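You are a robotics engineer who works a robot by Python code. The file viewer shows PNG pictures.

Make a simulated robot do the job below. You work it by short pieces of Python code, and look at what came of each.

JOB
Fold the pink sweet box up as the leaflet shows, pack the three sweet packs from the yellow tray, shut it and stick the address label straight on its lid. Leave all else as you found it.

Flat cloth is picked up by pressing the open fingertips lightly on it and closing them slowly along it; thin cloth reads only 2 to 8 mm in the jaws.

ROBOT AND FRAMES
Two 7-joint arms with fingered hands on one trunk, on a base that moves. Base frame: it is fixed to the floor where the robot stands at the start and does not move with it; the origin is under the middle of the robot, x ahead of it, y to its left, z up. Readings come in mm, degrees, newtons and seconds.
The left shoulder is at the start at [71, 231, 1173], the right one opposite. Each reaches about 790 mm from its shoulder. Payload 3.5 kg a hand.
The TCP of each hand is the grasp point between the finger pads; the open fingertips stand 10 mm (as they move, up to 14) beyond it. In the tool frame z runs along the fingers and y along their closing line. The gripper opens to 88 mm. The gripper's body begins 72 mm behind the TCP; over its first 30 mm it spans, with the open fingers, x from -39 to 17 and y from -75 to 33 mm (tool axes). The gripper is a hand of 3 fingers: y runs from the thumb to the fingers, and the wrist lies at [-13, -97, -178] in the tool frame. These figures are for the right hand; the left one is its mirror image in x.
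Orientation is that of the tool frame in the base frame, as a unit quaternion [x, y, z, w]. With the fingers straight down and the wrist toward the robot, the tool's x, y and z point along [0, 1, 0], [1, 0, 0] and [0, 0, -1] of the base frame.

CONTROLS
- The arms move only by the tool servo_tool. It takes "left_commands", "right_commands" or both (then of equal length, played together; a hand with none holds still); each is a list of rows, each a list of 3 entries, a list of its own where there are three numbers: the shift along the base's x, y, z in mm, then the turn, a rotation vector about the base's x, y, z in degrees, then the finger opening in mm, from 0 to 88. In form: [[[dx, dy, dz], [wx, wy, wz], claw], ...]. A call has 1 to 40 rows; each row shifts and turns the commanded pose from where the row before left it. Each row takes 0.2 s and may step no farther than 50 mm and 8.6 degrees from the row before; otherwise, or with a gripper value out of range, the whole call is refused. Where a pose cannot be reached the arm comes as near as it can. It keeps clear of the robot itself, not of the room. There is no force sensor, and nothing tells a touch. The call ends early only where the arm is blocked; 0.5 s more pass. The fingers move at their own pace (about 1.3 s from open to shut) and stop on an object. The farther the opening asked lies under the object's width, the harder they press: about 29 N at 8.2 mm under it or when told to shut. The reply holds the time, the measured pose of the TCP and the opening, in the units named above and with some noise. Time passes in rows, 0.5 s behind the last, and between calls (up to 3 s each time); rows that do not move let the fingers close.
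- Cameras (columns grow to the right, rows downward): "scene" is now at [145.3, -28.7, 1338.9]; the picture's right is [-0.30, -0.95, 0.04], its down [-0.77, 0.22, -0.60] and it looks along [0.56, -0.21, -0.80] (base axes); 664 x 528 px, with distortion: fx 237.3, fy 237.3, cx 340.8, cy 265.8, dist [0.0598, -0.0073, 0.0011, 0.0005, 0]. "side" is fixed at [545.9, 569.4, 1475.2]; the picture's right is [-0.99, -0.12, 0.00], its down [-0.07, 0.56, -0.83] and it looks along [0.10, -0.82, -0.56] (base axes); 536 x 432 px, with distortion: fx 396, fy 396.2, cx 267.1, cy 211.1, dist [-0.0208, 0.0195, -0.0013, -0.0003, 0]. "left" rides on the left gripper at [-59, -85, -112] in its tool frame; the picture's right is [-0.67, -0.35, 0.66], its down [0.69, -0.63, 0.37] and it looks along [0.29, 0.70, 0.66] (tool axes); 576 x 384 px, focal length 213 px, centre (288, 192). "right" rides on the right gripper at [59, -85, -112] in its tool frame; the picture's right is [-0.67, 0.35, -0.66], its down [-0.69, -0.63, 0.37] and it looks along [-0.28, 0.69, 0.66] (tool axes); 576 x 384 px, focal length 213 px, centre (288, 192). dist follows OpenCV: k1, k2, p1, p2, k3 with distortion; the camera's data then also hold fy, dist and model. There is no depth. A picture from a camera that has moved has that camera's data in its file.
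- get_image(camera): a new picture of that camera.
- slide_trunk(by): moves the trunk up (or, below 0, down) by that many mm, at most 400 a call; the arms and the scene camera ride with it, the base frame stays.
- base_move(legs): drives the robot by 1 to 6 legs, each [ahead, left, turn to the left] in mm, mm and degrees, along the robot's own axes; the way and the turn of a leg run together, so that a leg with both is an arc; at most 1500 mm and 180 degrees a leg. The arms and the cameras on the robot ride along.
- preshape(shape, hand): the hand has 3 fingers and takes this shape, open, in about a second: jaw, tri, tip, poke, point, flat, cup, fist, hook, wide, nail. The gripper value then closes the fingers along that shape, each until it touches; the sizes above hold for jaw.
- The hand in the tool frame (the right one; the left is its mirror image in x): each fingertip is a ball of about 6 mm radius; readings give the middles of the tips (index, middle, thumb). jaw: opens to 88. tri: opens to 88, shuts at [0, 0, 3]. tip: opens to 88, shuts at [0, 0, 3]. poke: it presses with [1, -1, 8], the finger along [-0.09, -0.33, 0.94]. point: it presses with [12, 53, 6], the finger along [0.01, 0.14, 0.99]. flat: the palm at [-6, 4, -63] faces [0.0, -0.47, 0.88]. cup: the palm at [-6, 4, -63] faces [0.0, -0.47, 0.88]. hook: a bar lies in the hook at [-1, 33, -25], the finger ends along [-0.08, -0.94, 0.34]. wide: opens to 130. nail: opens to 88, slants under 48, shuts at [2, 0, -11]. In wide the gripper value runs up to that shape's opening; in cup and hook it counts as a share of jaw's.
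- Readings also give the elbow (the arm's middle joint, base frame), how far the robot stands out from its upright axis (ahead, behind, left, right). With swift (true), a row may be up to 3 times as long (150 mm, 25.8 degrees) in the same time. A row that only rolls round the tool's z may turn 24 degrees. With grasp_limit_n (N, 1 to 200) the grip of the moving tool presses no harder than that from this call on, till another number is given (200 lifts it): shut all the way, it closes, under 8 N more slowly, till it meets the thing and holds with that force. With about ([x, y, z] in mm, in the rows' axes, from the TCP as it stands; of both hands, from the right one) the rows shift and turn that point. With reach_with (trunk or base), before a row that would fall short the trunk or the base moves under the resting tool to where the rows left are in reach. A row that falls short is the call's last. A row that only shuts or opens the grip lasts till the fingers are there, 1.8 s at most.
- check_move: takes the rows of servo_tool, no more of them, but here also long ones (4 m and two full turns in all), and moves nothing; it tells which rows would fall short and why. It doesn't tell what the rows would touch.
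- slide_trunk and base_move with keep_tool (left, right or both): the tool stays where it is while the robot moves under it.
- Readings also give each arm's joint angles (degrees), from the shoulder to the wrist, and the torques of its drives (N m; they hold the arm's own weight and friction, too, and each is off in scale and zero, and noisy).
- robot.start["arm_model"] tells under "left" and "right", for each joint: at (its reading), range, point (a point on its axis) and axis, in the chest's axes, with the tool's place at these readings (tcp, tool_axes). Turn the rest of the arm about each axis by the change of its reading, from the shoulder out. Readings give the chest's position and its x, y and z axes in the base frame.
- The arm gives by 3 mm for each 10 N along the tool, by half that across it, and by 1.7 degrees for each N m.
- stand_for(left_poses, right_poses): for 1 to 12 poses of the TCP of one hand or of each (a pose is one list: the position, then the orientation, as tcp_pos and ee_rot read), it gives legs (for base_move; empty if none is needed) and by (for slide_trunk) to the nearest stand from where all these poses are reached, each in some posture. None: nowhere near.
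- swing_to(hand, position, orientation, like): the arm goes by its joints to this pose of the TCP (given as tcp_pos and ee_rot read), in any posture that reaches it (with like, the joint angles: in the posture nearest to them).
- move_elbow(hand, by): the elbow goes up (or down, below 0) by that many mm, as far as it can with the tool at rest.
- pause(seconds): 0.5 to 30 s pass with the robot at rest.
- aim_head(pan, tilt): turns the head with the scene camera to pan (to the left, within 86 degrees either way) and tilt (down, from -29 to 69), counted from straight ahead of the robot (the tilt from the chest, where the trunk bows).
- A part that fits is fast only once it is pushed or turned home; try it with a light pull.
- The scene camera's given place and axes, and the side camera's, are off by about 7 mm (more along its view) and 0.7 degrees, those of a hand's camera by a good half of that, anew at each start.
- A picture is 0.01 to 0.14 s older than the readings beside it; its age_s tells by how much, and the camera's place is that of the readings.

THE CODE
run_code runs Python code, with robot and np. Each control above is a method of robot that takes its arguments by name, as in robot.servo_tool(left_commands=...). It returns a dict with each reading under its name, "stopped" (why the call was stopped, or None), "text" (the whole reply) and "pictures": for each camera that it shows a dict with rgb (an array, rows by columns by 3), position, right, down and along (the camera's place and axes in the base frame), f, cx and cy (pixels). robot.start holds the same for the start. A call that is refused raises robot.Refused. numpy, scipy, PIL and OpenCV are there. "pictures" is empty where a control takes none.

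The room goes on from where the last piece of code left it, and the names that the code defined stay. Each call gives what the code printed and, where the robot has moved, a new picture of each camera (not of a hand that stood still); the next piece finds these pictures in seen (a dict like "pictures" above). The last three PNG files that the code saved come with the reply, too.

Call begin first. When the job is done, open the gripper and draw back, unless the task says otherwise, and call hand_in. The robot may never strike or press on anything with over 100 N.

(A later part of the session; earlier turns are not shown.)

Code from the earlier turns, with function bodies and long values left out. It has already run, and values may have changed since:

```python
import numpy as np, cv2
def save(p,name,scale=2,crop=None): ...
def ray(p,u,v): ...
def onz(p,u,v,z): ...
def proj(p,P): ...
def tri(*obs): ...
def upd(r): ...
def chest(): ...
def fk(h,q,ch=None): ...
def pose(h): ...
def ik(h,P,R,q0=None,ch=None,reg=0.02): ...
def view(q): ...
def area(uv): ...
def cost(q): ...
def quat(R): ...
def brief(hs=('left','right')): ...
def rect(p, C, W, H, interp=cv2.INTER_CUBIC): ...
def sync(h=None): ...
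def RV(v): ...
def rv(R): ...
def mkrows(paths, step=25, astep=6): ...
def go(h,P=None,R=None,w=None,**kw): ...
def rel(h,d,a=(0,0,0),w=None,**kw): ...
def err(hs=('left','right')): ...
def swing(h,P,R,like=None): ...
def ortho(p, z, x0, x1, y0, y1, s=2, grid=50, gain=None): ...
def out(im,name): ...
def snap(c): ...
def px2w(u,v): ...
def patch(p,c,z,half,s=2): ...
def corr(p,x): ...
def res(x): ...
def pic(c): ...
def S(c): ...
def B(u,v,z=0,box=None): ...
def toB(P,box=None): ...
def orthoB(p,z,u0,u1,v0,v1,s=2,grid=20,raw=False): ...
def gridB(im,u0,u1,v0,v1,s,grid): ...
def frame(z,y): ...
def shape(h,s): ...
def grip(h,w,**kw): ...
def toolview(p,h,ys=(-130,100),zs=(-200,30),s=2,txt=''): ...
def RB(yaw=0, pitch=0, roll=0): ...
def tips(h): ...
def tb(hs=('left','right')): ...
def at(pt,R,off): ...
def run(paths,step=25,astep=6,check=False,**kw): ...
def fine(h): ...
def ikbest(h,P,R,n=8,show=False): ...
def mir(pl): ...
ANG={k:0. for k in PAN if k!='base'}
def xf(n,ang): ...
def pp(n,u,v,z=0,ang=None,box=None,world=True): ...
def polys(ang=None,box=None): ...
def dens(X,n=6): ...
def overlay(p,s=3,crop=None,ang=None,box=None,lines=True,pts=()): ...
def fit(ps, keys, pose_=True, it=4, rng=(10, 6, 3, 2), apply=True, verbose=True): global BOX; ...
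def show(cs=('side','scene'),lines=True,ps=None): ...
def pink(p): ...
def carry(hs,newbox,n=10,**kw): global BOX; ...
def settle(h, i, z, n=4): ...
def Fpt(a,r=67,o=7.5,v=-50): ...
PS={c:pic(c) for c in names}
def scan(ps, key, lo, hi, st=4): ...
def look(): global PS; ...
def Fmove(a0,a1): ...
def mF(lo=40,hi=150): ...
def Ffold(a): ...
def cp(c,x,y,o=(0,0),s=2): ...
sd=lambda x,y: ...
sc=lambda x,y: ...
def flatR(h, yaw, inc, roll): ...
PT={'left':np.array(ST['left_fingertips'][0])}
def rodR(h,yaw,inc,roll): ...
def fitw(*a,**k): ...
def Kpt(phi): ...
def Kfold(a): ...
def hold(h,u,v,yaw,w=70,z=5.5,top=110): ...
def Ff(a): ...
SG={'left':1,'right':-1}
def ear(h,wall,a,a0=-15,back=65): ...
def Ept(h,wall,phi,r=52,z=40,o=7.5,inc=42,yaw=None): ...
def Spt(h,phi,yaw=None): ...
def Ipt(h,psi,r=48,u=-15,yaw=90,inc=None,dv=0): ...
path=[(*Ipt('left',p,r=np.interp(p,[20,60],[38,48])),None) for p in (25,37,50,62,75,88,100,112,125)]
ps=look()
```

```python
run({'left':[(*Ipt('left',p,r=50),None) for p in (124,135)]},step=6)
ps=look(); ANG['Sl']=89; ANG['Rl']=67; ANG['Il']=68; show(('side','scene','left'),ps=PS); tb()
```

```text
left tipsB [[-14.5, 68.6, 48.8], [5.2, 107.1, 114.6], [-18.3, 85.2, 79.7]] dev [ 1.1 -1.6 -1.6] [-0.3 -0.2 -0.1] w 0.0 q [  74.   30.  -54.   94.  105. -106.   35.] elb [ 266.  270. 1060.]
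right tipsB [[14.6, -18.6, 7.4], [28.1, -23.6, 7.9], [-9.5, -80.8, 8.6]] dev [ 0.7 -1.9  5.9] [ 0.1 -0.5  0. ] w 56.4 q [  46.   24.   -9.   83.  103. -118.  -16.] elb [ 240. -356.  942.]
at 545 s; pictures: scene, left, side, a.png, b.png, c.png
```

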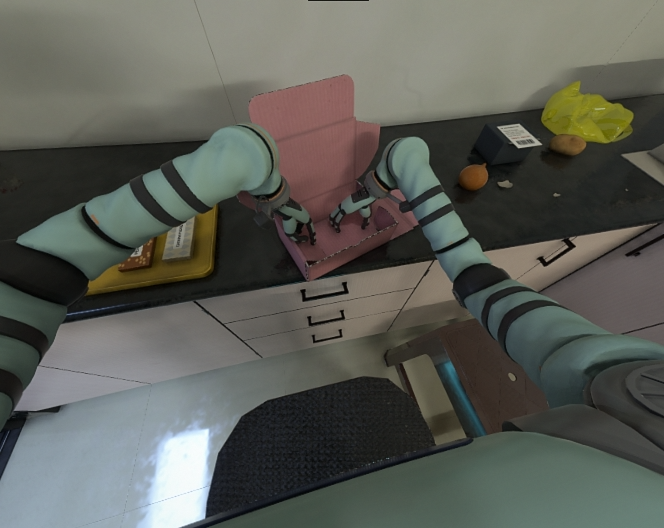

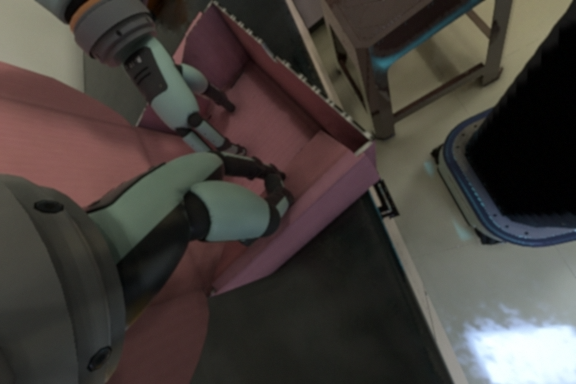

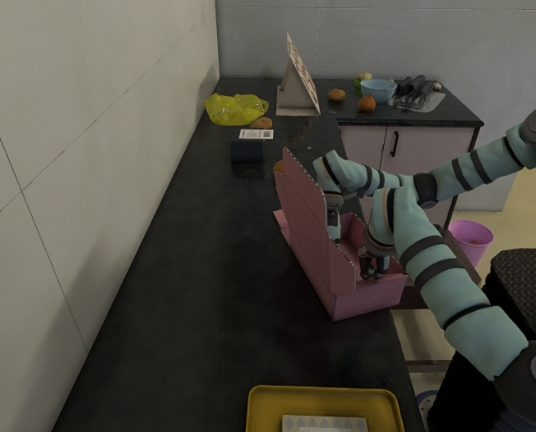

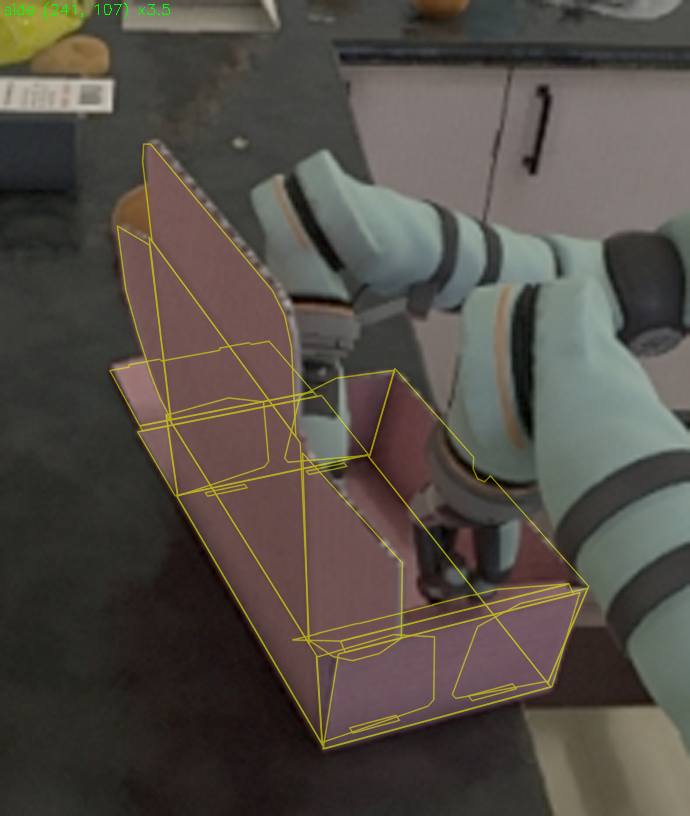

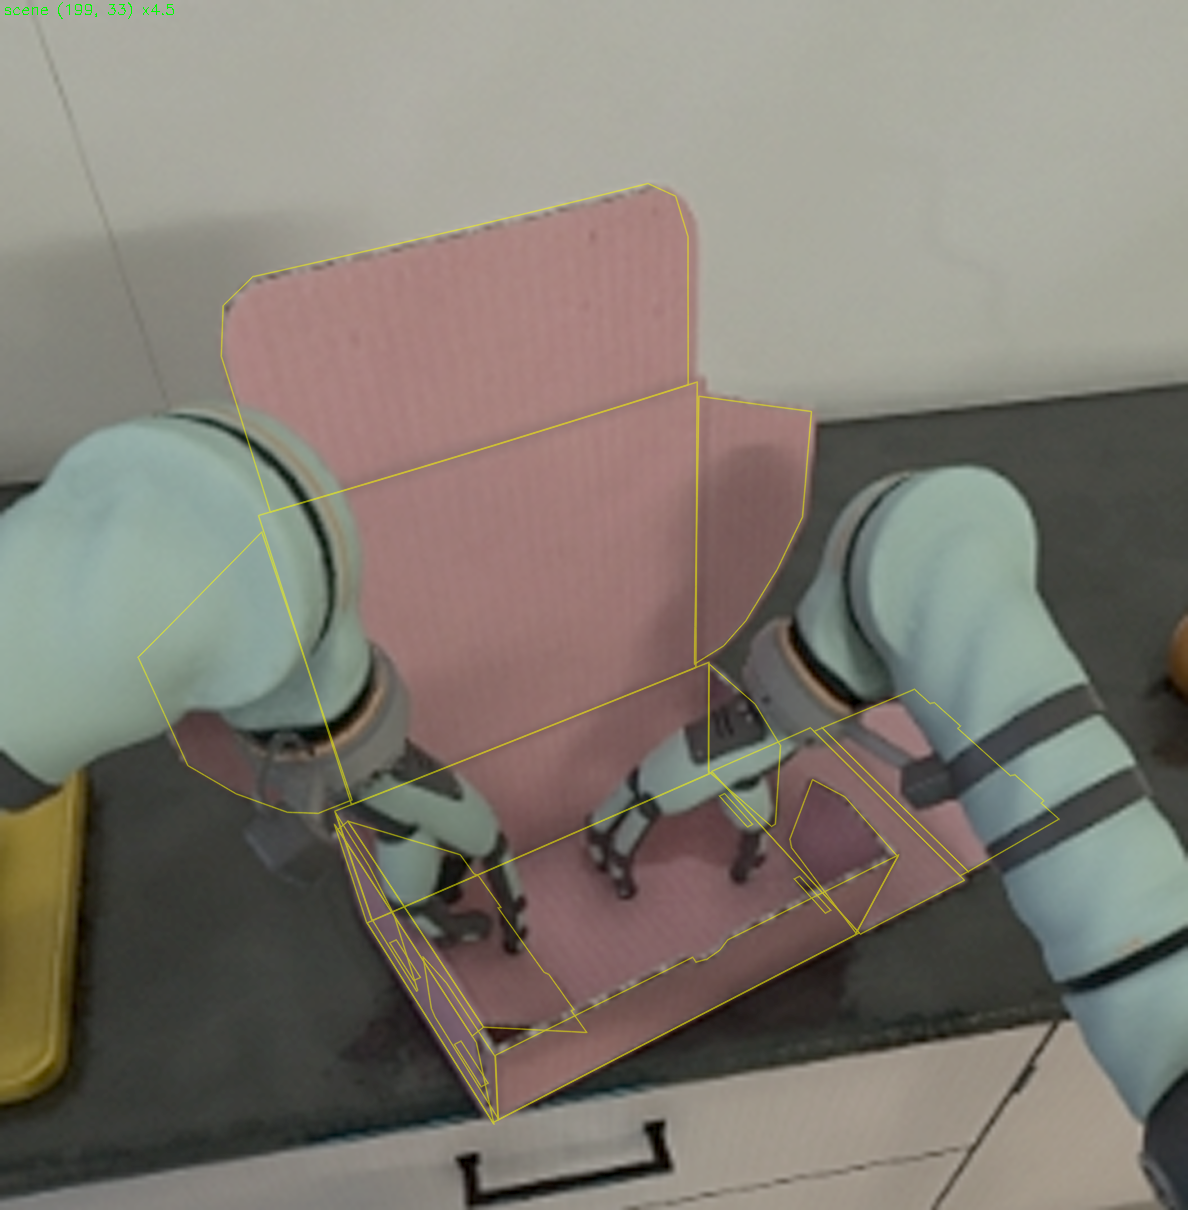

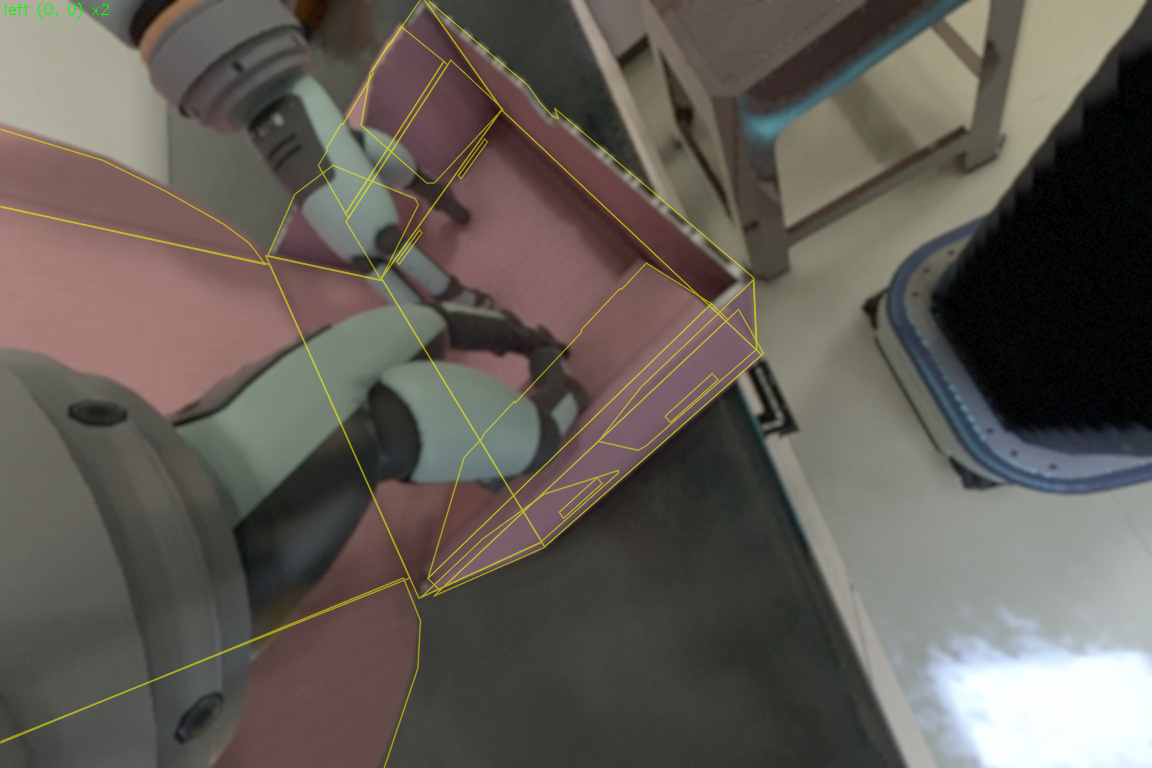

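```python
run({'left':[(*Ipt('left',p,r=50),None) for p in (120,105,90,75)]+[(*at(B(-15,105,135),rodR('left',-90,50,0),PT['left']),None),(*at(B(-15,150,165),rodR('left',-90,45,0),PT['left']),None)]},step=12)
shape('left','jaw')
ps=look(); ANG['Sl']=70; ANG['Rl']=45; ANG['Il']=45; fitw(ps,['Sl','Il'],pose_=False); show(('side','scene','left'),ps=PS); tb()
```

```text
fit [ 455.6 -113.1   24.7] {'Sl': np.float64(65.8), 'Il': np.float64(41.8)} n 558 med 0.66
left tipsB [[-12.0, 152.2, 160.0], [2.3, 155.3, 156.9], [-8.2, 244.7, 129.3]] dev [-3.   0.4 -2.5] [-0.2 -0.3  0.2] w 82.0 q [ 44.  49. -20. 123. 102. -79.  13.] elb [146. 394. 998.]
right tipsB [[14.6, -18.4, 7.4], [28.1, -23.3, 7.9], [-9.4, -80.6, 8.6]] dev [ 0.8 -1.7  5.9] [ 0.1 -0.5  0.1] w 56.6 q [  46.   24.   -9.   83.  103. -117.  -16.] elb [ 238. -355.  941.]
at 549 s; pictures: scene, left, side, a.png, b.png, c.png
```

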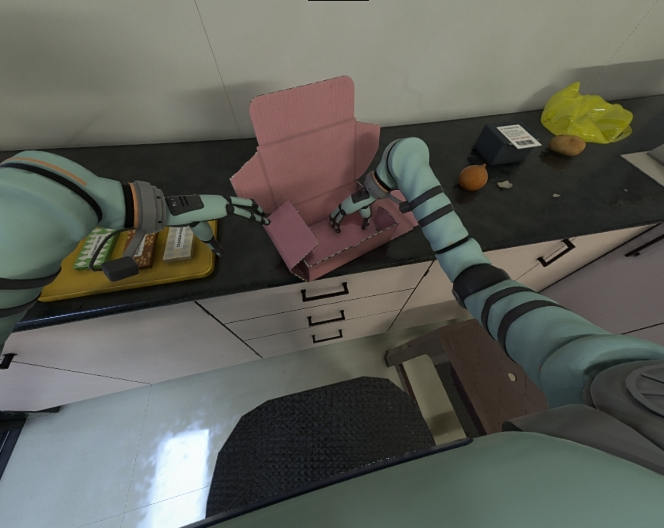

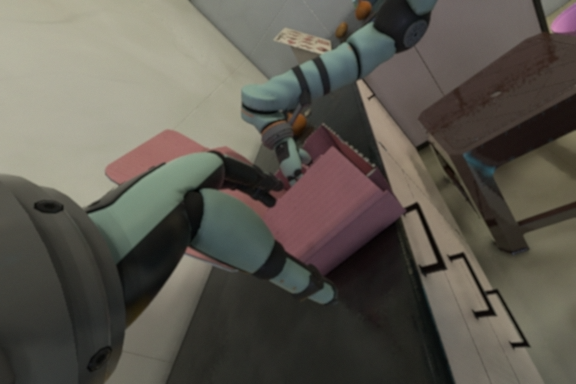

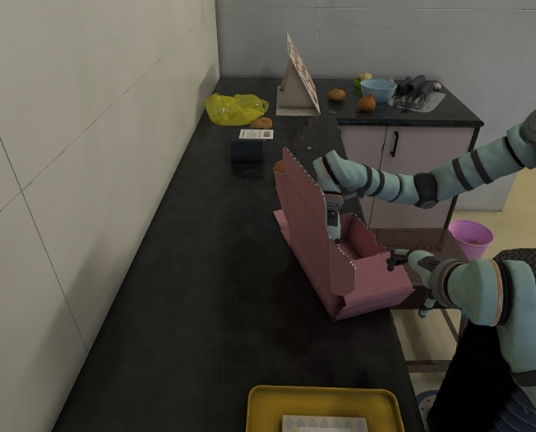

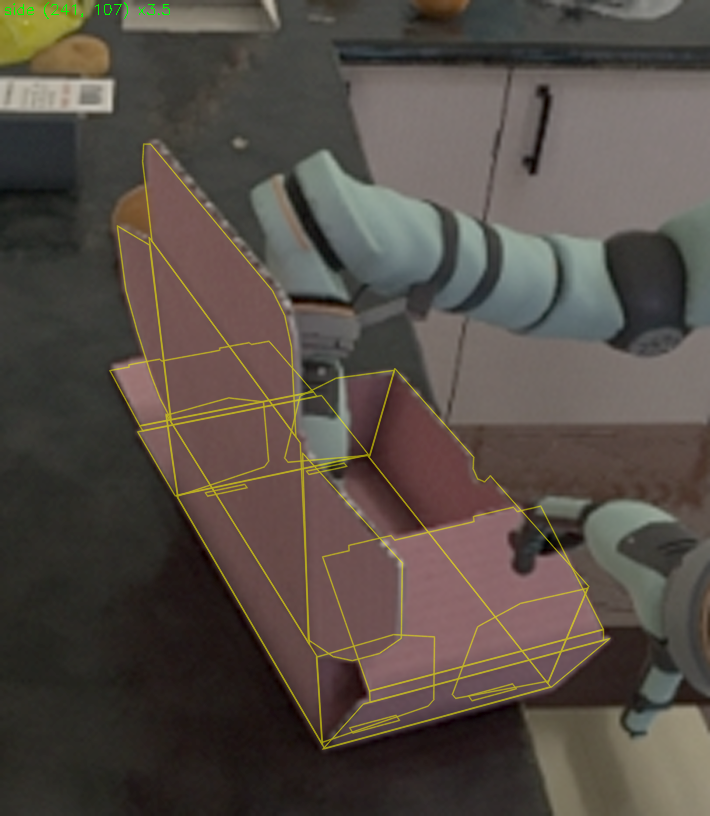

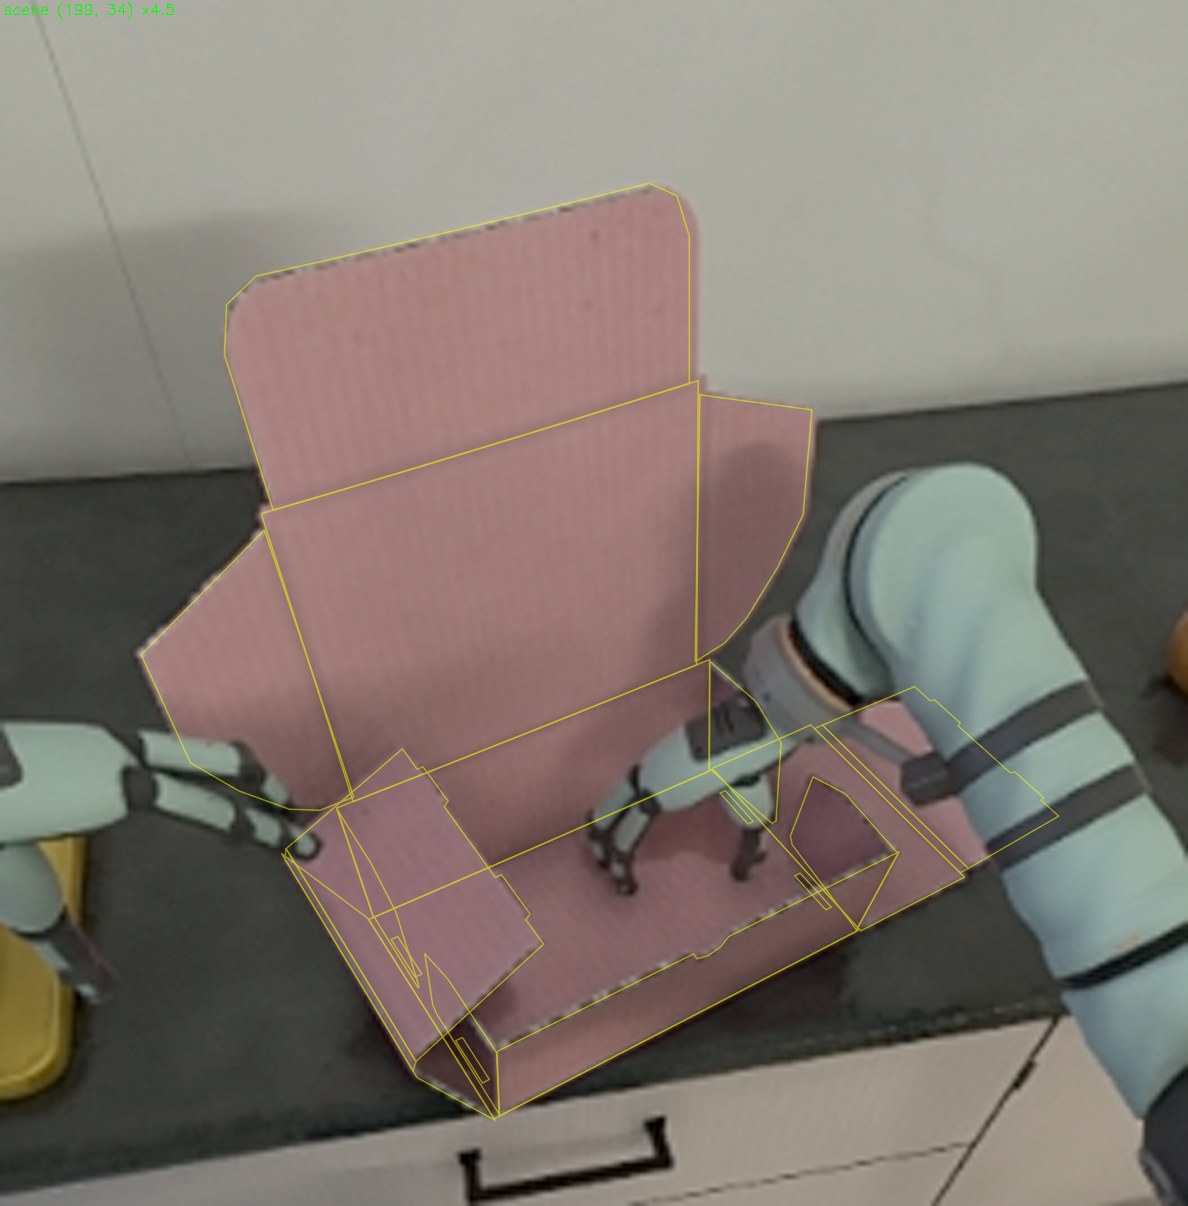

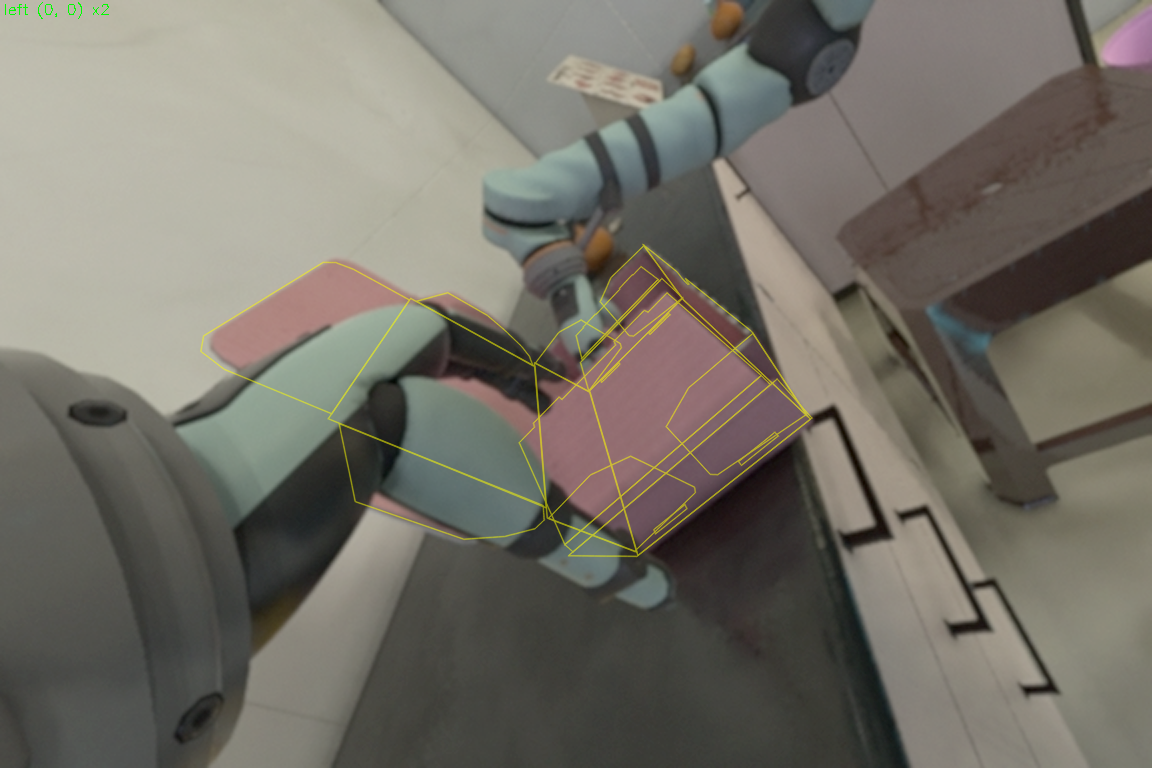

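```python
def jawp(h,t,f,u=-5,yaw=90):
    s=SG[h];t=np.array(t,float);f=np.array(f,float);m=(t+f)/2;d=np.linalg.norm(t-f)
    R=RB(-s*yaw,np.degrees(np.arctan2(f[1]-t[1],t[0]-f[0])))
    return (B(u,s*m[0],m[1])-R@[0,0,2.5],R,float(np.clip(d-12,0,88)))
JP=[((175,55),(113,132)),((150,52),(90,125)),((138,52),(74,118)),((126.5,52),(60,104)),((126.5,50),(60.4,79)),((126.5,46),(65,56)),((126.5,40),(79,37.7)),((126.5,33),(94.8,28.4))]
path=[jawp('left',*j) for j in JP]
run({'left':path},step=10,check=True)
run({'left':path[:1]},step=15); fine('left')
run({'left':path[1:4]},step=6)
ps=look(); ANG['Sl']=89; show(('side','scene','left'),ps=PS); tb()
```

```text
26 every row is in reach
left fingertips at the last pose, as now bent (base frame): [[421.0, -62.0, 873.0], [432.0, -52.0, 871.0], [384.0, 27.0, 886.0]]
left tipsB [[-11.4, 56.3, 104.5], [2.3, 59.2, 104.4], [-5.5, 123.9, 53.0]] dev [-0.9 -1.3  0.8] [-0.1  0.1 -0.3] w 76.0 q [ 33.  22. -22. 109.  87. -61. -16.] elb [122. 285. 896.]
right tipsB [[14.6, -18.4, 7.4], [28.1, -23.3, 7.9], [-9.3, -81.7, 8.9]] dev [ 0.8 -1.7  5.9] [ 0.1 -0.5  0.1] w 56.8 q [  46.   24.   -9.   82.  103. -117.  -16.] elb [ 238. -355.  941.]
at 554 s; pictures: scene, left, side, a.png, b.png, c.png
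```

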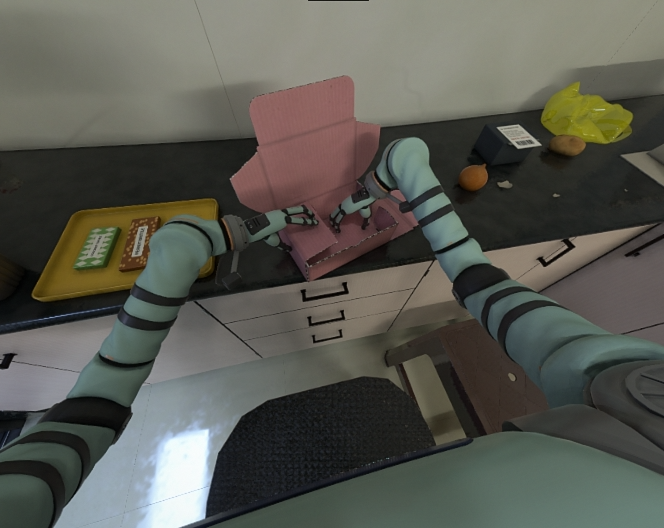

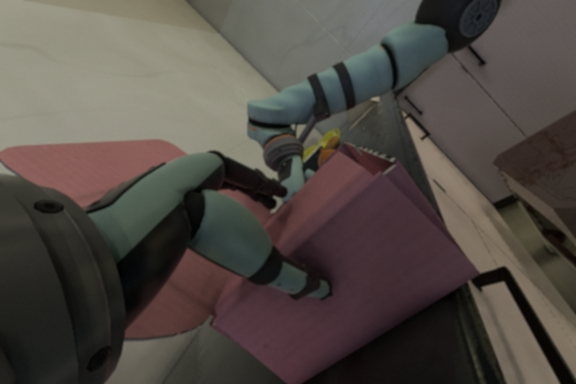

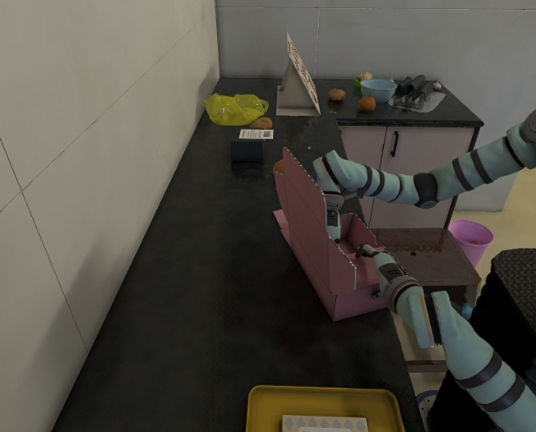

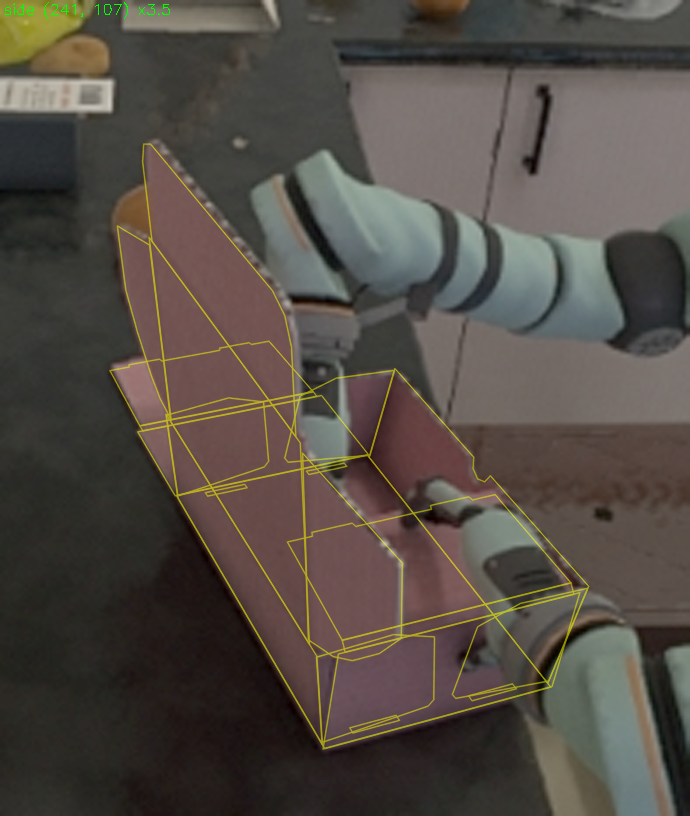

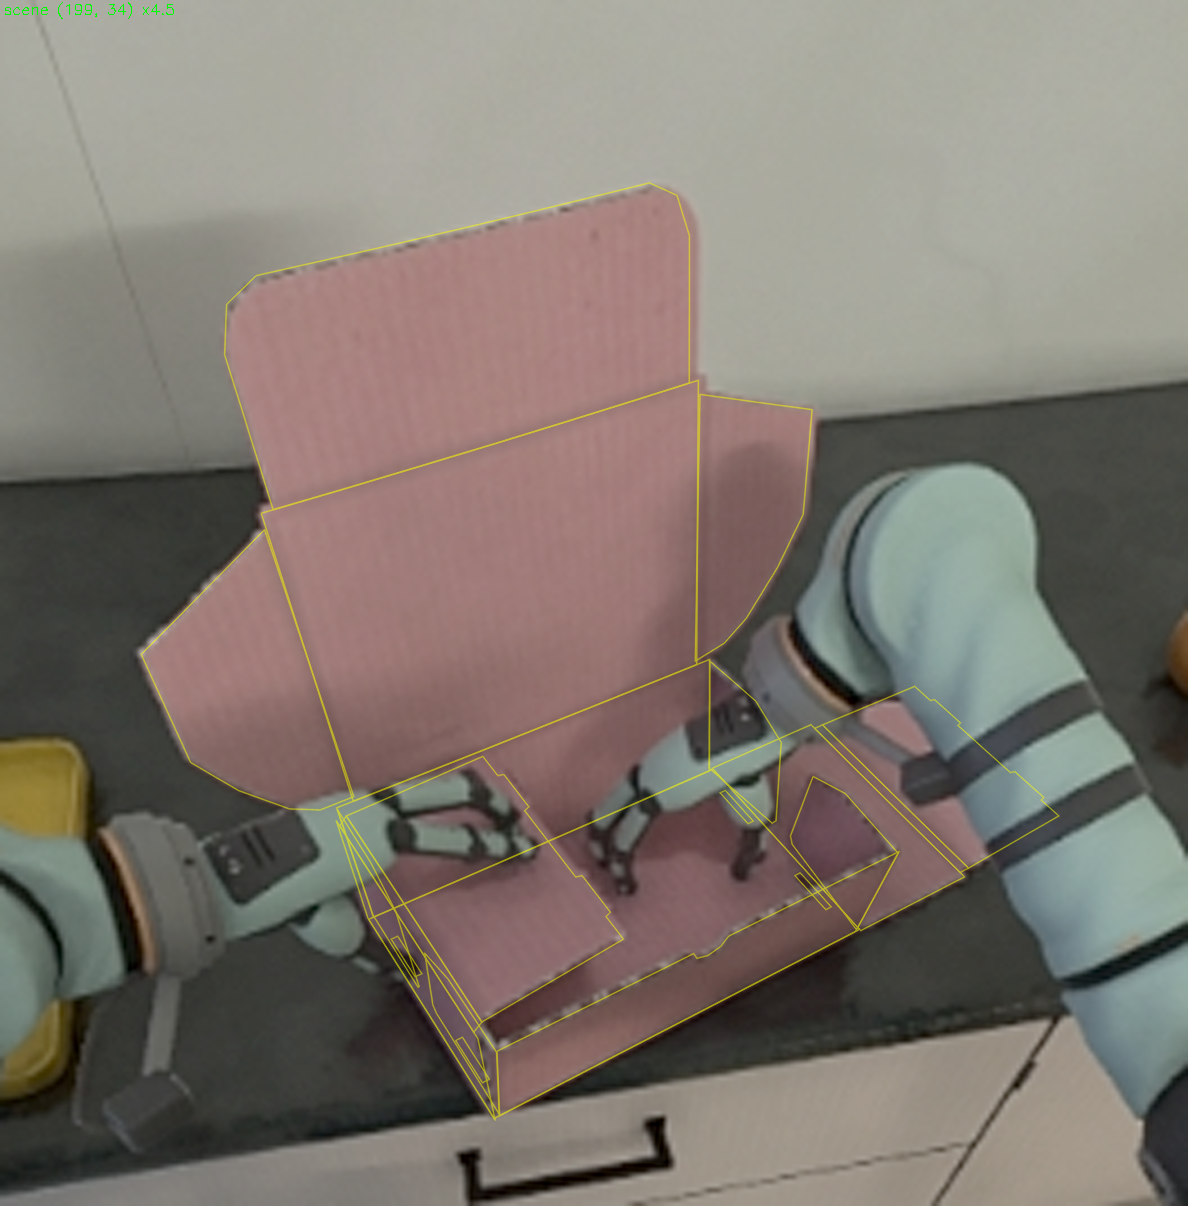

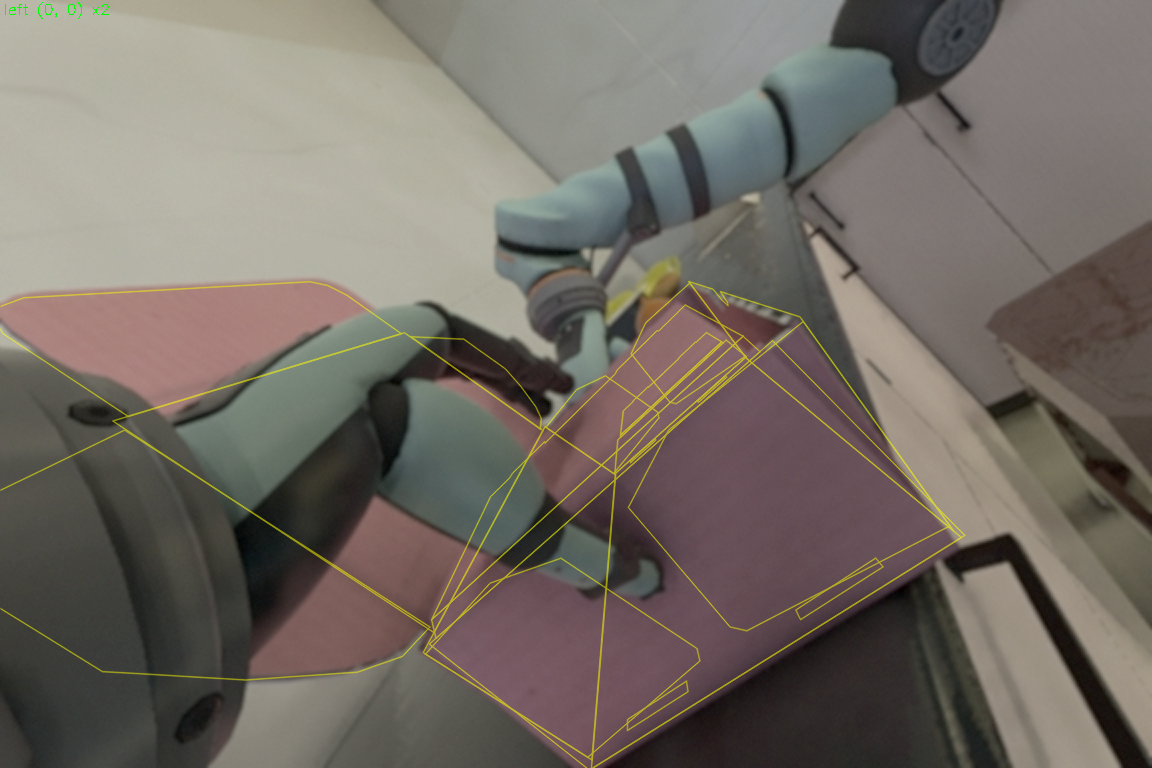

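```python
run({'left':path[4:7]},step=4,astep=3)
ps=look(); ANG['Rl']=75; ANG['Il']=75; show(('side','scene','left'),ps=PS); tb()
```

```text
left tipsB [[-11.0, 77.1, 39.9], [3.5, 75.5, 39.9], [-6.1, 123.8, 42.4]] dev [-0.6 -2.   2.1] [-0.5  0.3 -0. ] w 36.9 q [ 57.  27. -41. 100.  89. -94.  22.] elb [220. 282. 984.]
right tipsB [[14.6, -18.4, 7.4], [28.1, -23.3, 7.9], [-9.5, -81.6, 8.9]] dev [ 0.7 -1.7  5.9] [ 0.1 -0.5  0. ] w 56.8 q [  46.   24.   -9.   83.  103. -118.  -16.] elb [ 239. -355.  944.]
at 558 s; pictures: scene, left, side, a.png, b.png, c.png
```

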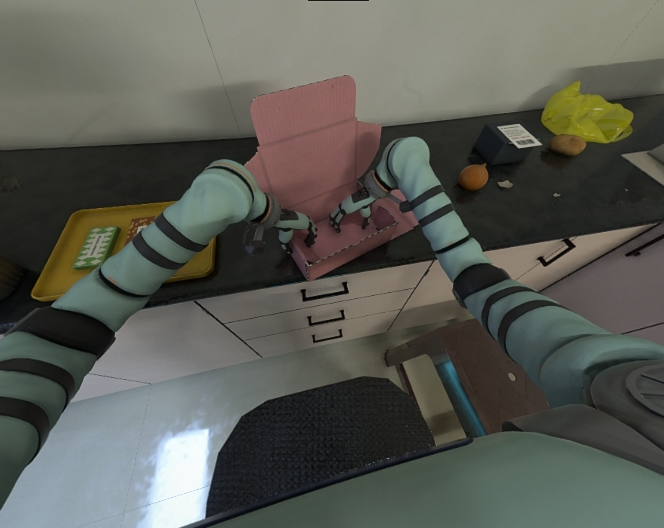

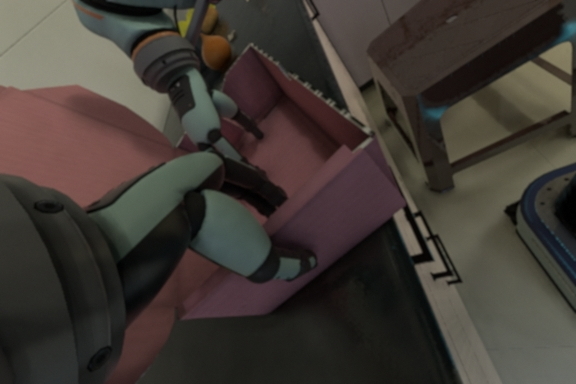

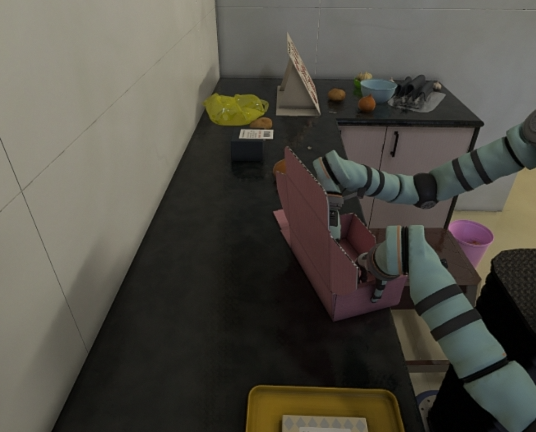

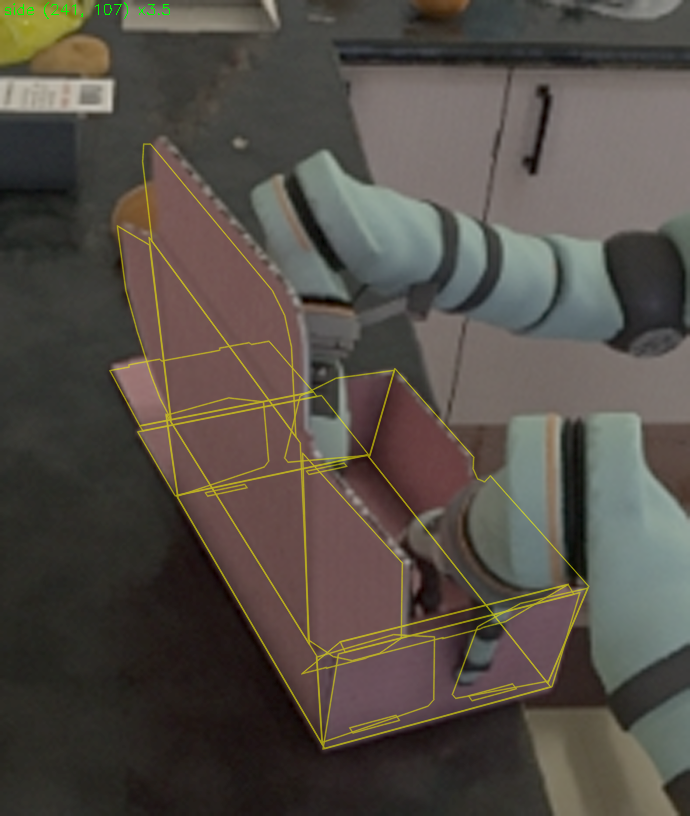

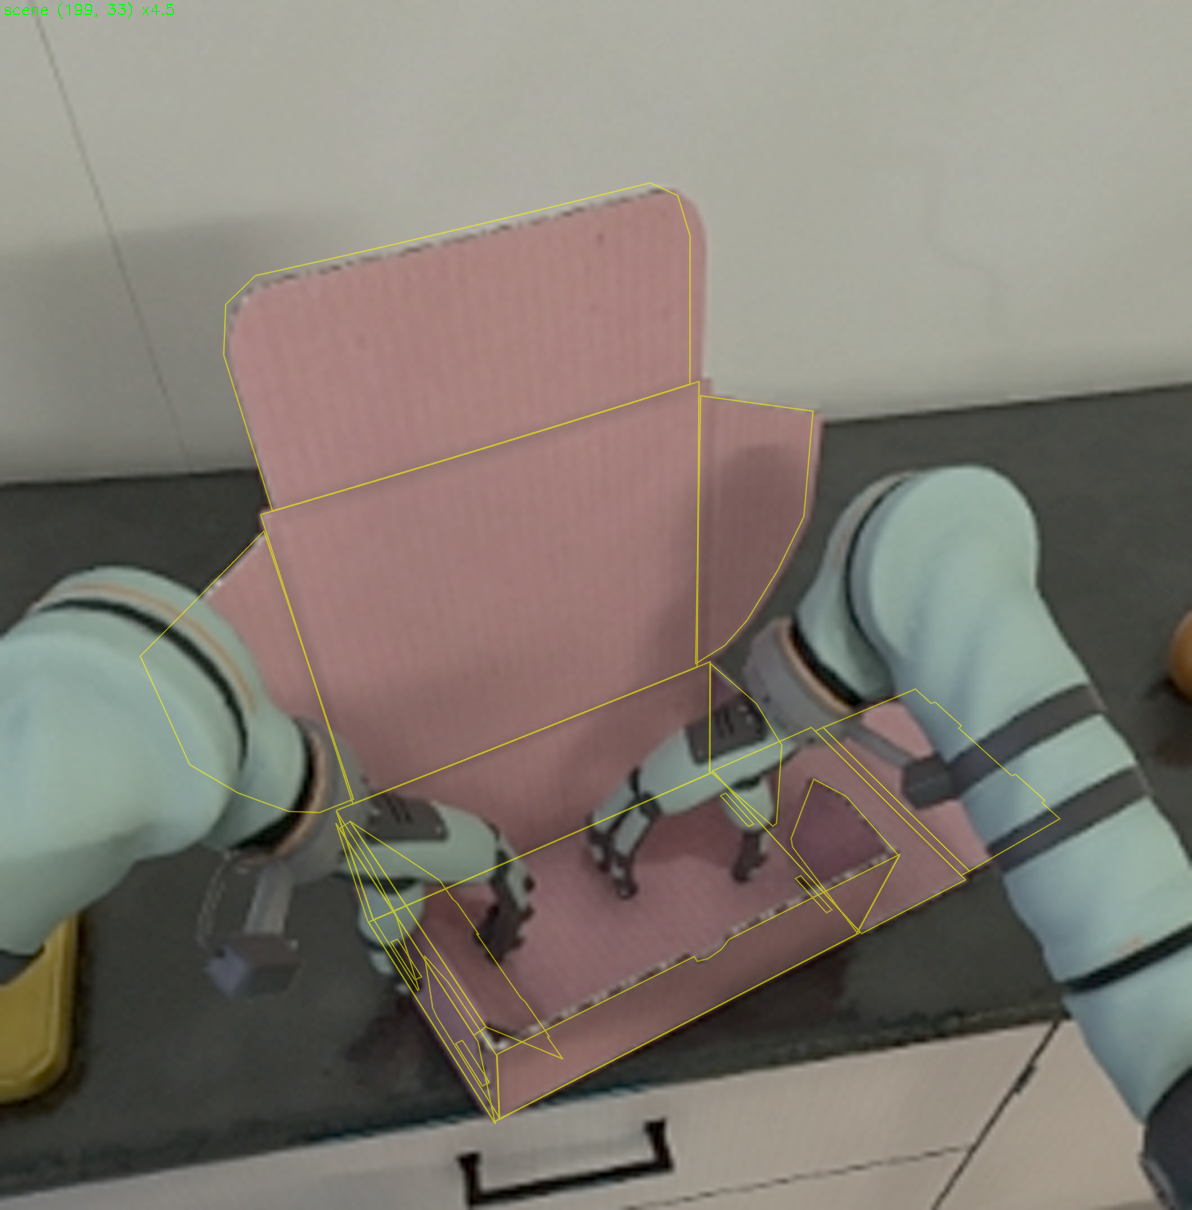

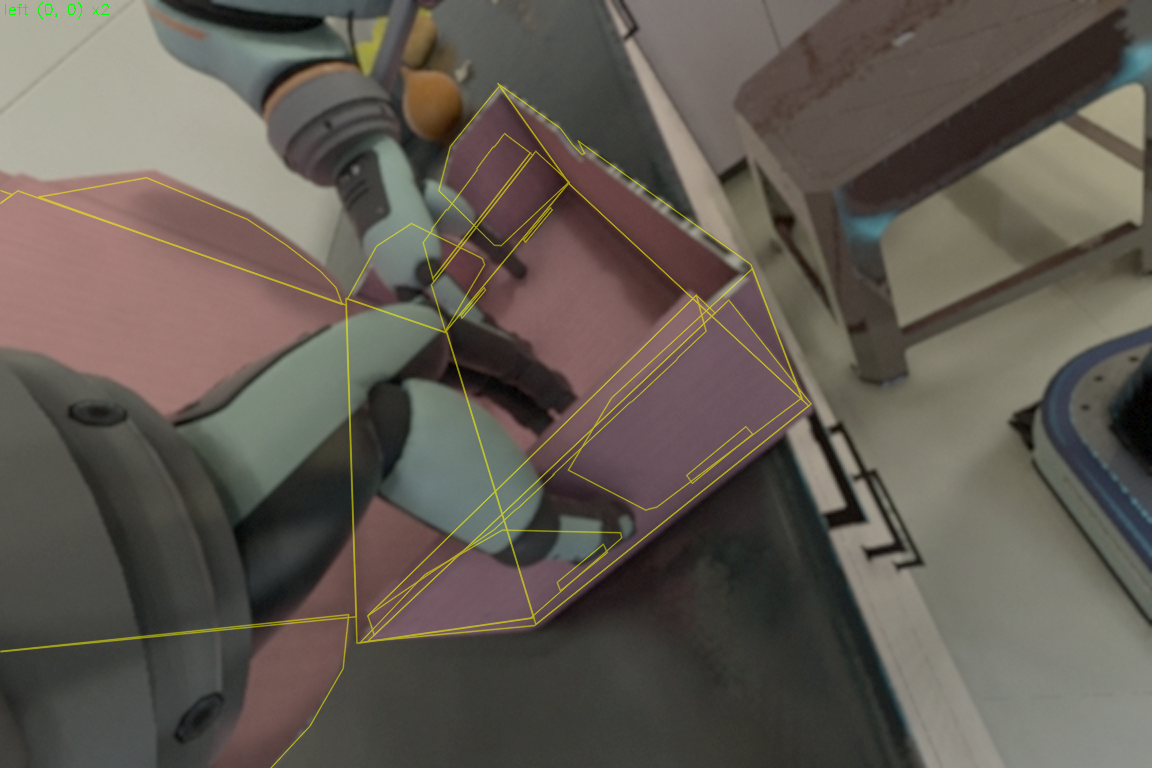

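```python
run({'left':[jawp('left',(128,33),(96,28))]},step=3,astep=2)
tb(('left',))
run({'left':[jawp('left',(127.5,29),(104,26))]},step=2,astep=2)
tb(('left',))
grip('left',4); robot.pause(seconds=0.5); upd(robot.pause(seconds=0.5))
ps=look(); ANG['Rl']=90; ANG['Il']=90; ANG['Sl']=90; fitw(ps,['K','F'],pose_=False); show(('side','scene','left'),ps=PS); tb()
```

```text
left tipsB [[-10.0, 95.1, 31.5], [3.2, 95.4, 32.7], [-6.1, 122.4, 36.5]] dev [-0.8 -2.4  3. ] [-0.3  0.1 -0.3] w 21.8 q [ 60.  27. -43.  99.  91. -99.  26.] elb [231. 276. 997.]
left tipsB [[-10.7, 101.0, 30.5], [3.2, 99.6, 31.2], [-5.6, 123.2, 35.0]] dev [-1.1 -3.1  4.5] [-0.2  0.  -0.2] w 18.5 q [ 58.  28. -42. 100.  90. -98.  24.] elb [224. 280. 988.]
fit [ 455.6 -113.1   24.7] {'K': np.float64(83.3), 'F': np.float64(85.8)} n 554 med 0.5
left tipsB [[-10.7, 101.1, 30.5], [3.2, 99.6, 31.2], [-5.7, 123.2, 35.0]] dev [-1.2 -3.1  4.5] [-0.2  0.  -0.2] w 17.9 q [ 58.  28. -42. 100.  90. -98.  24.] elb [224. 280. 988.]
right tipsB [[14.5, -18.5, 7.3], [28.0, -23.4, 7.8], [-9.5, -81.7, 8.8]] dev [ 0.7 -1.8  5.8] [ 0.1 -0.5  0. ] w 56.9 q [  46.   24.   -9.   83.  103. -117.  -16.] elb [ 239. -355.  944.]
at 562 s; pictures: scene, left, side, a.png, b.png, c.png
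```

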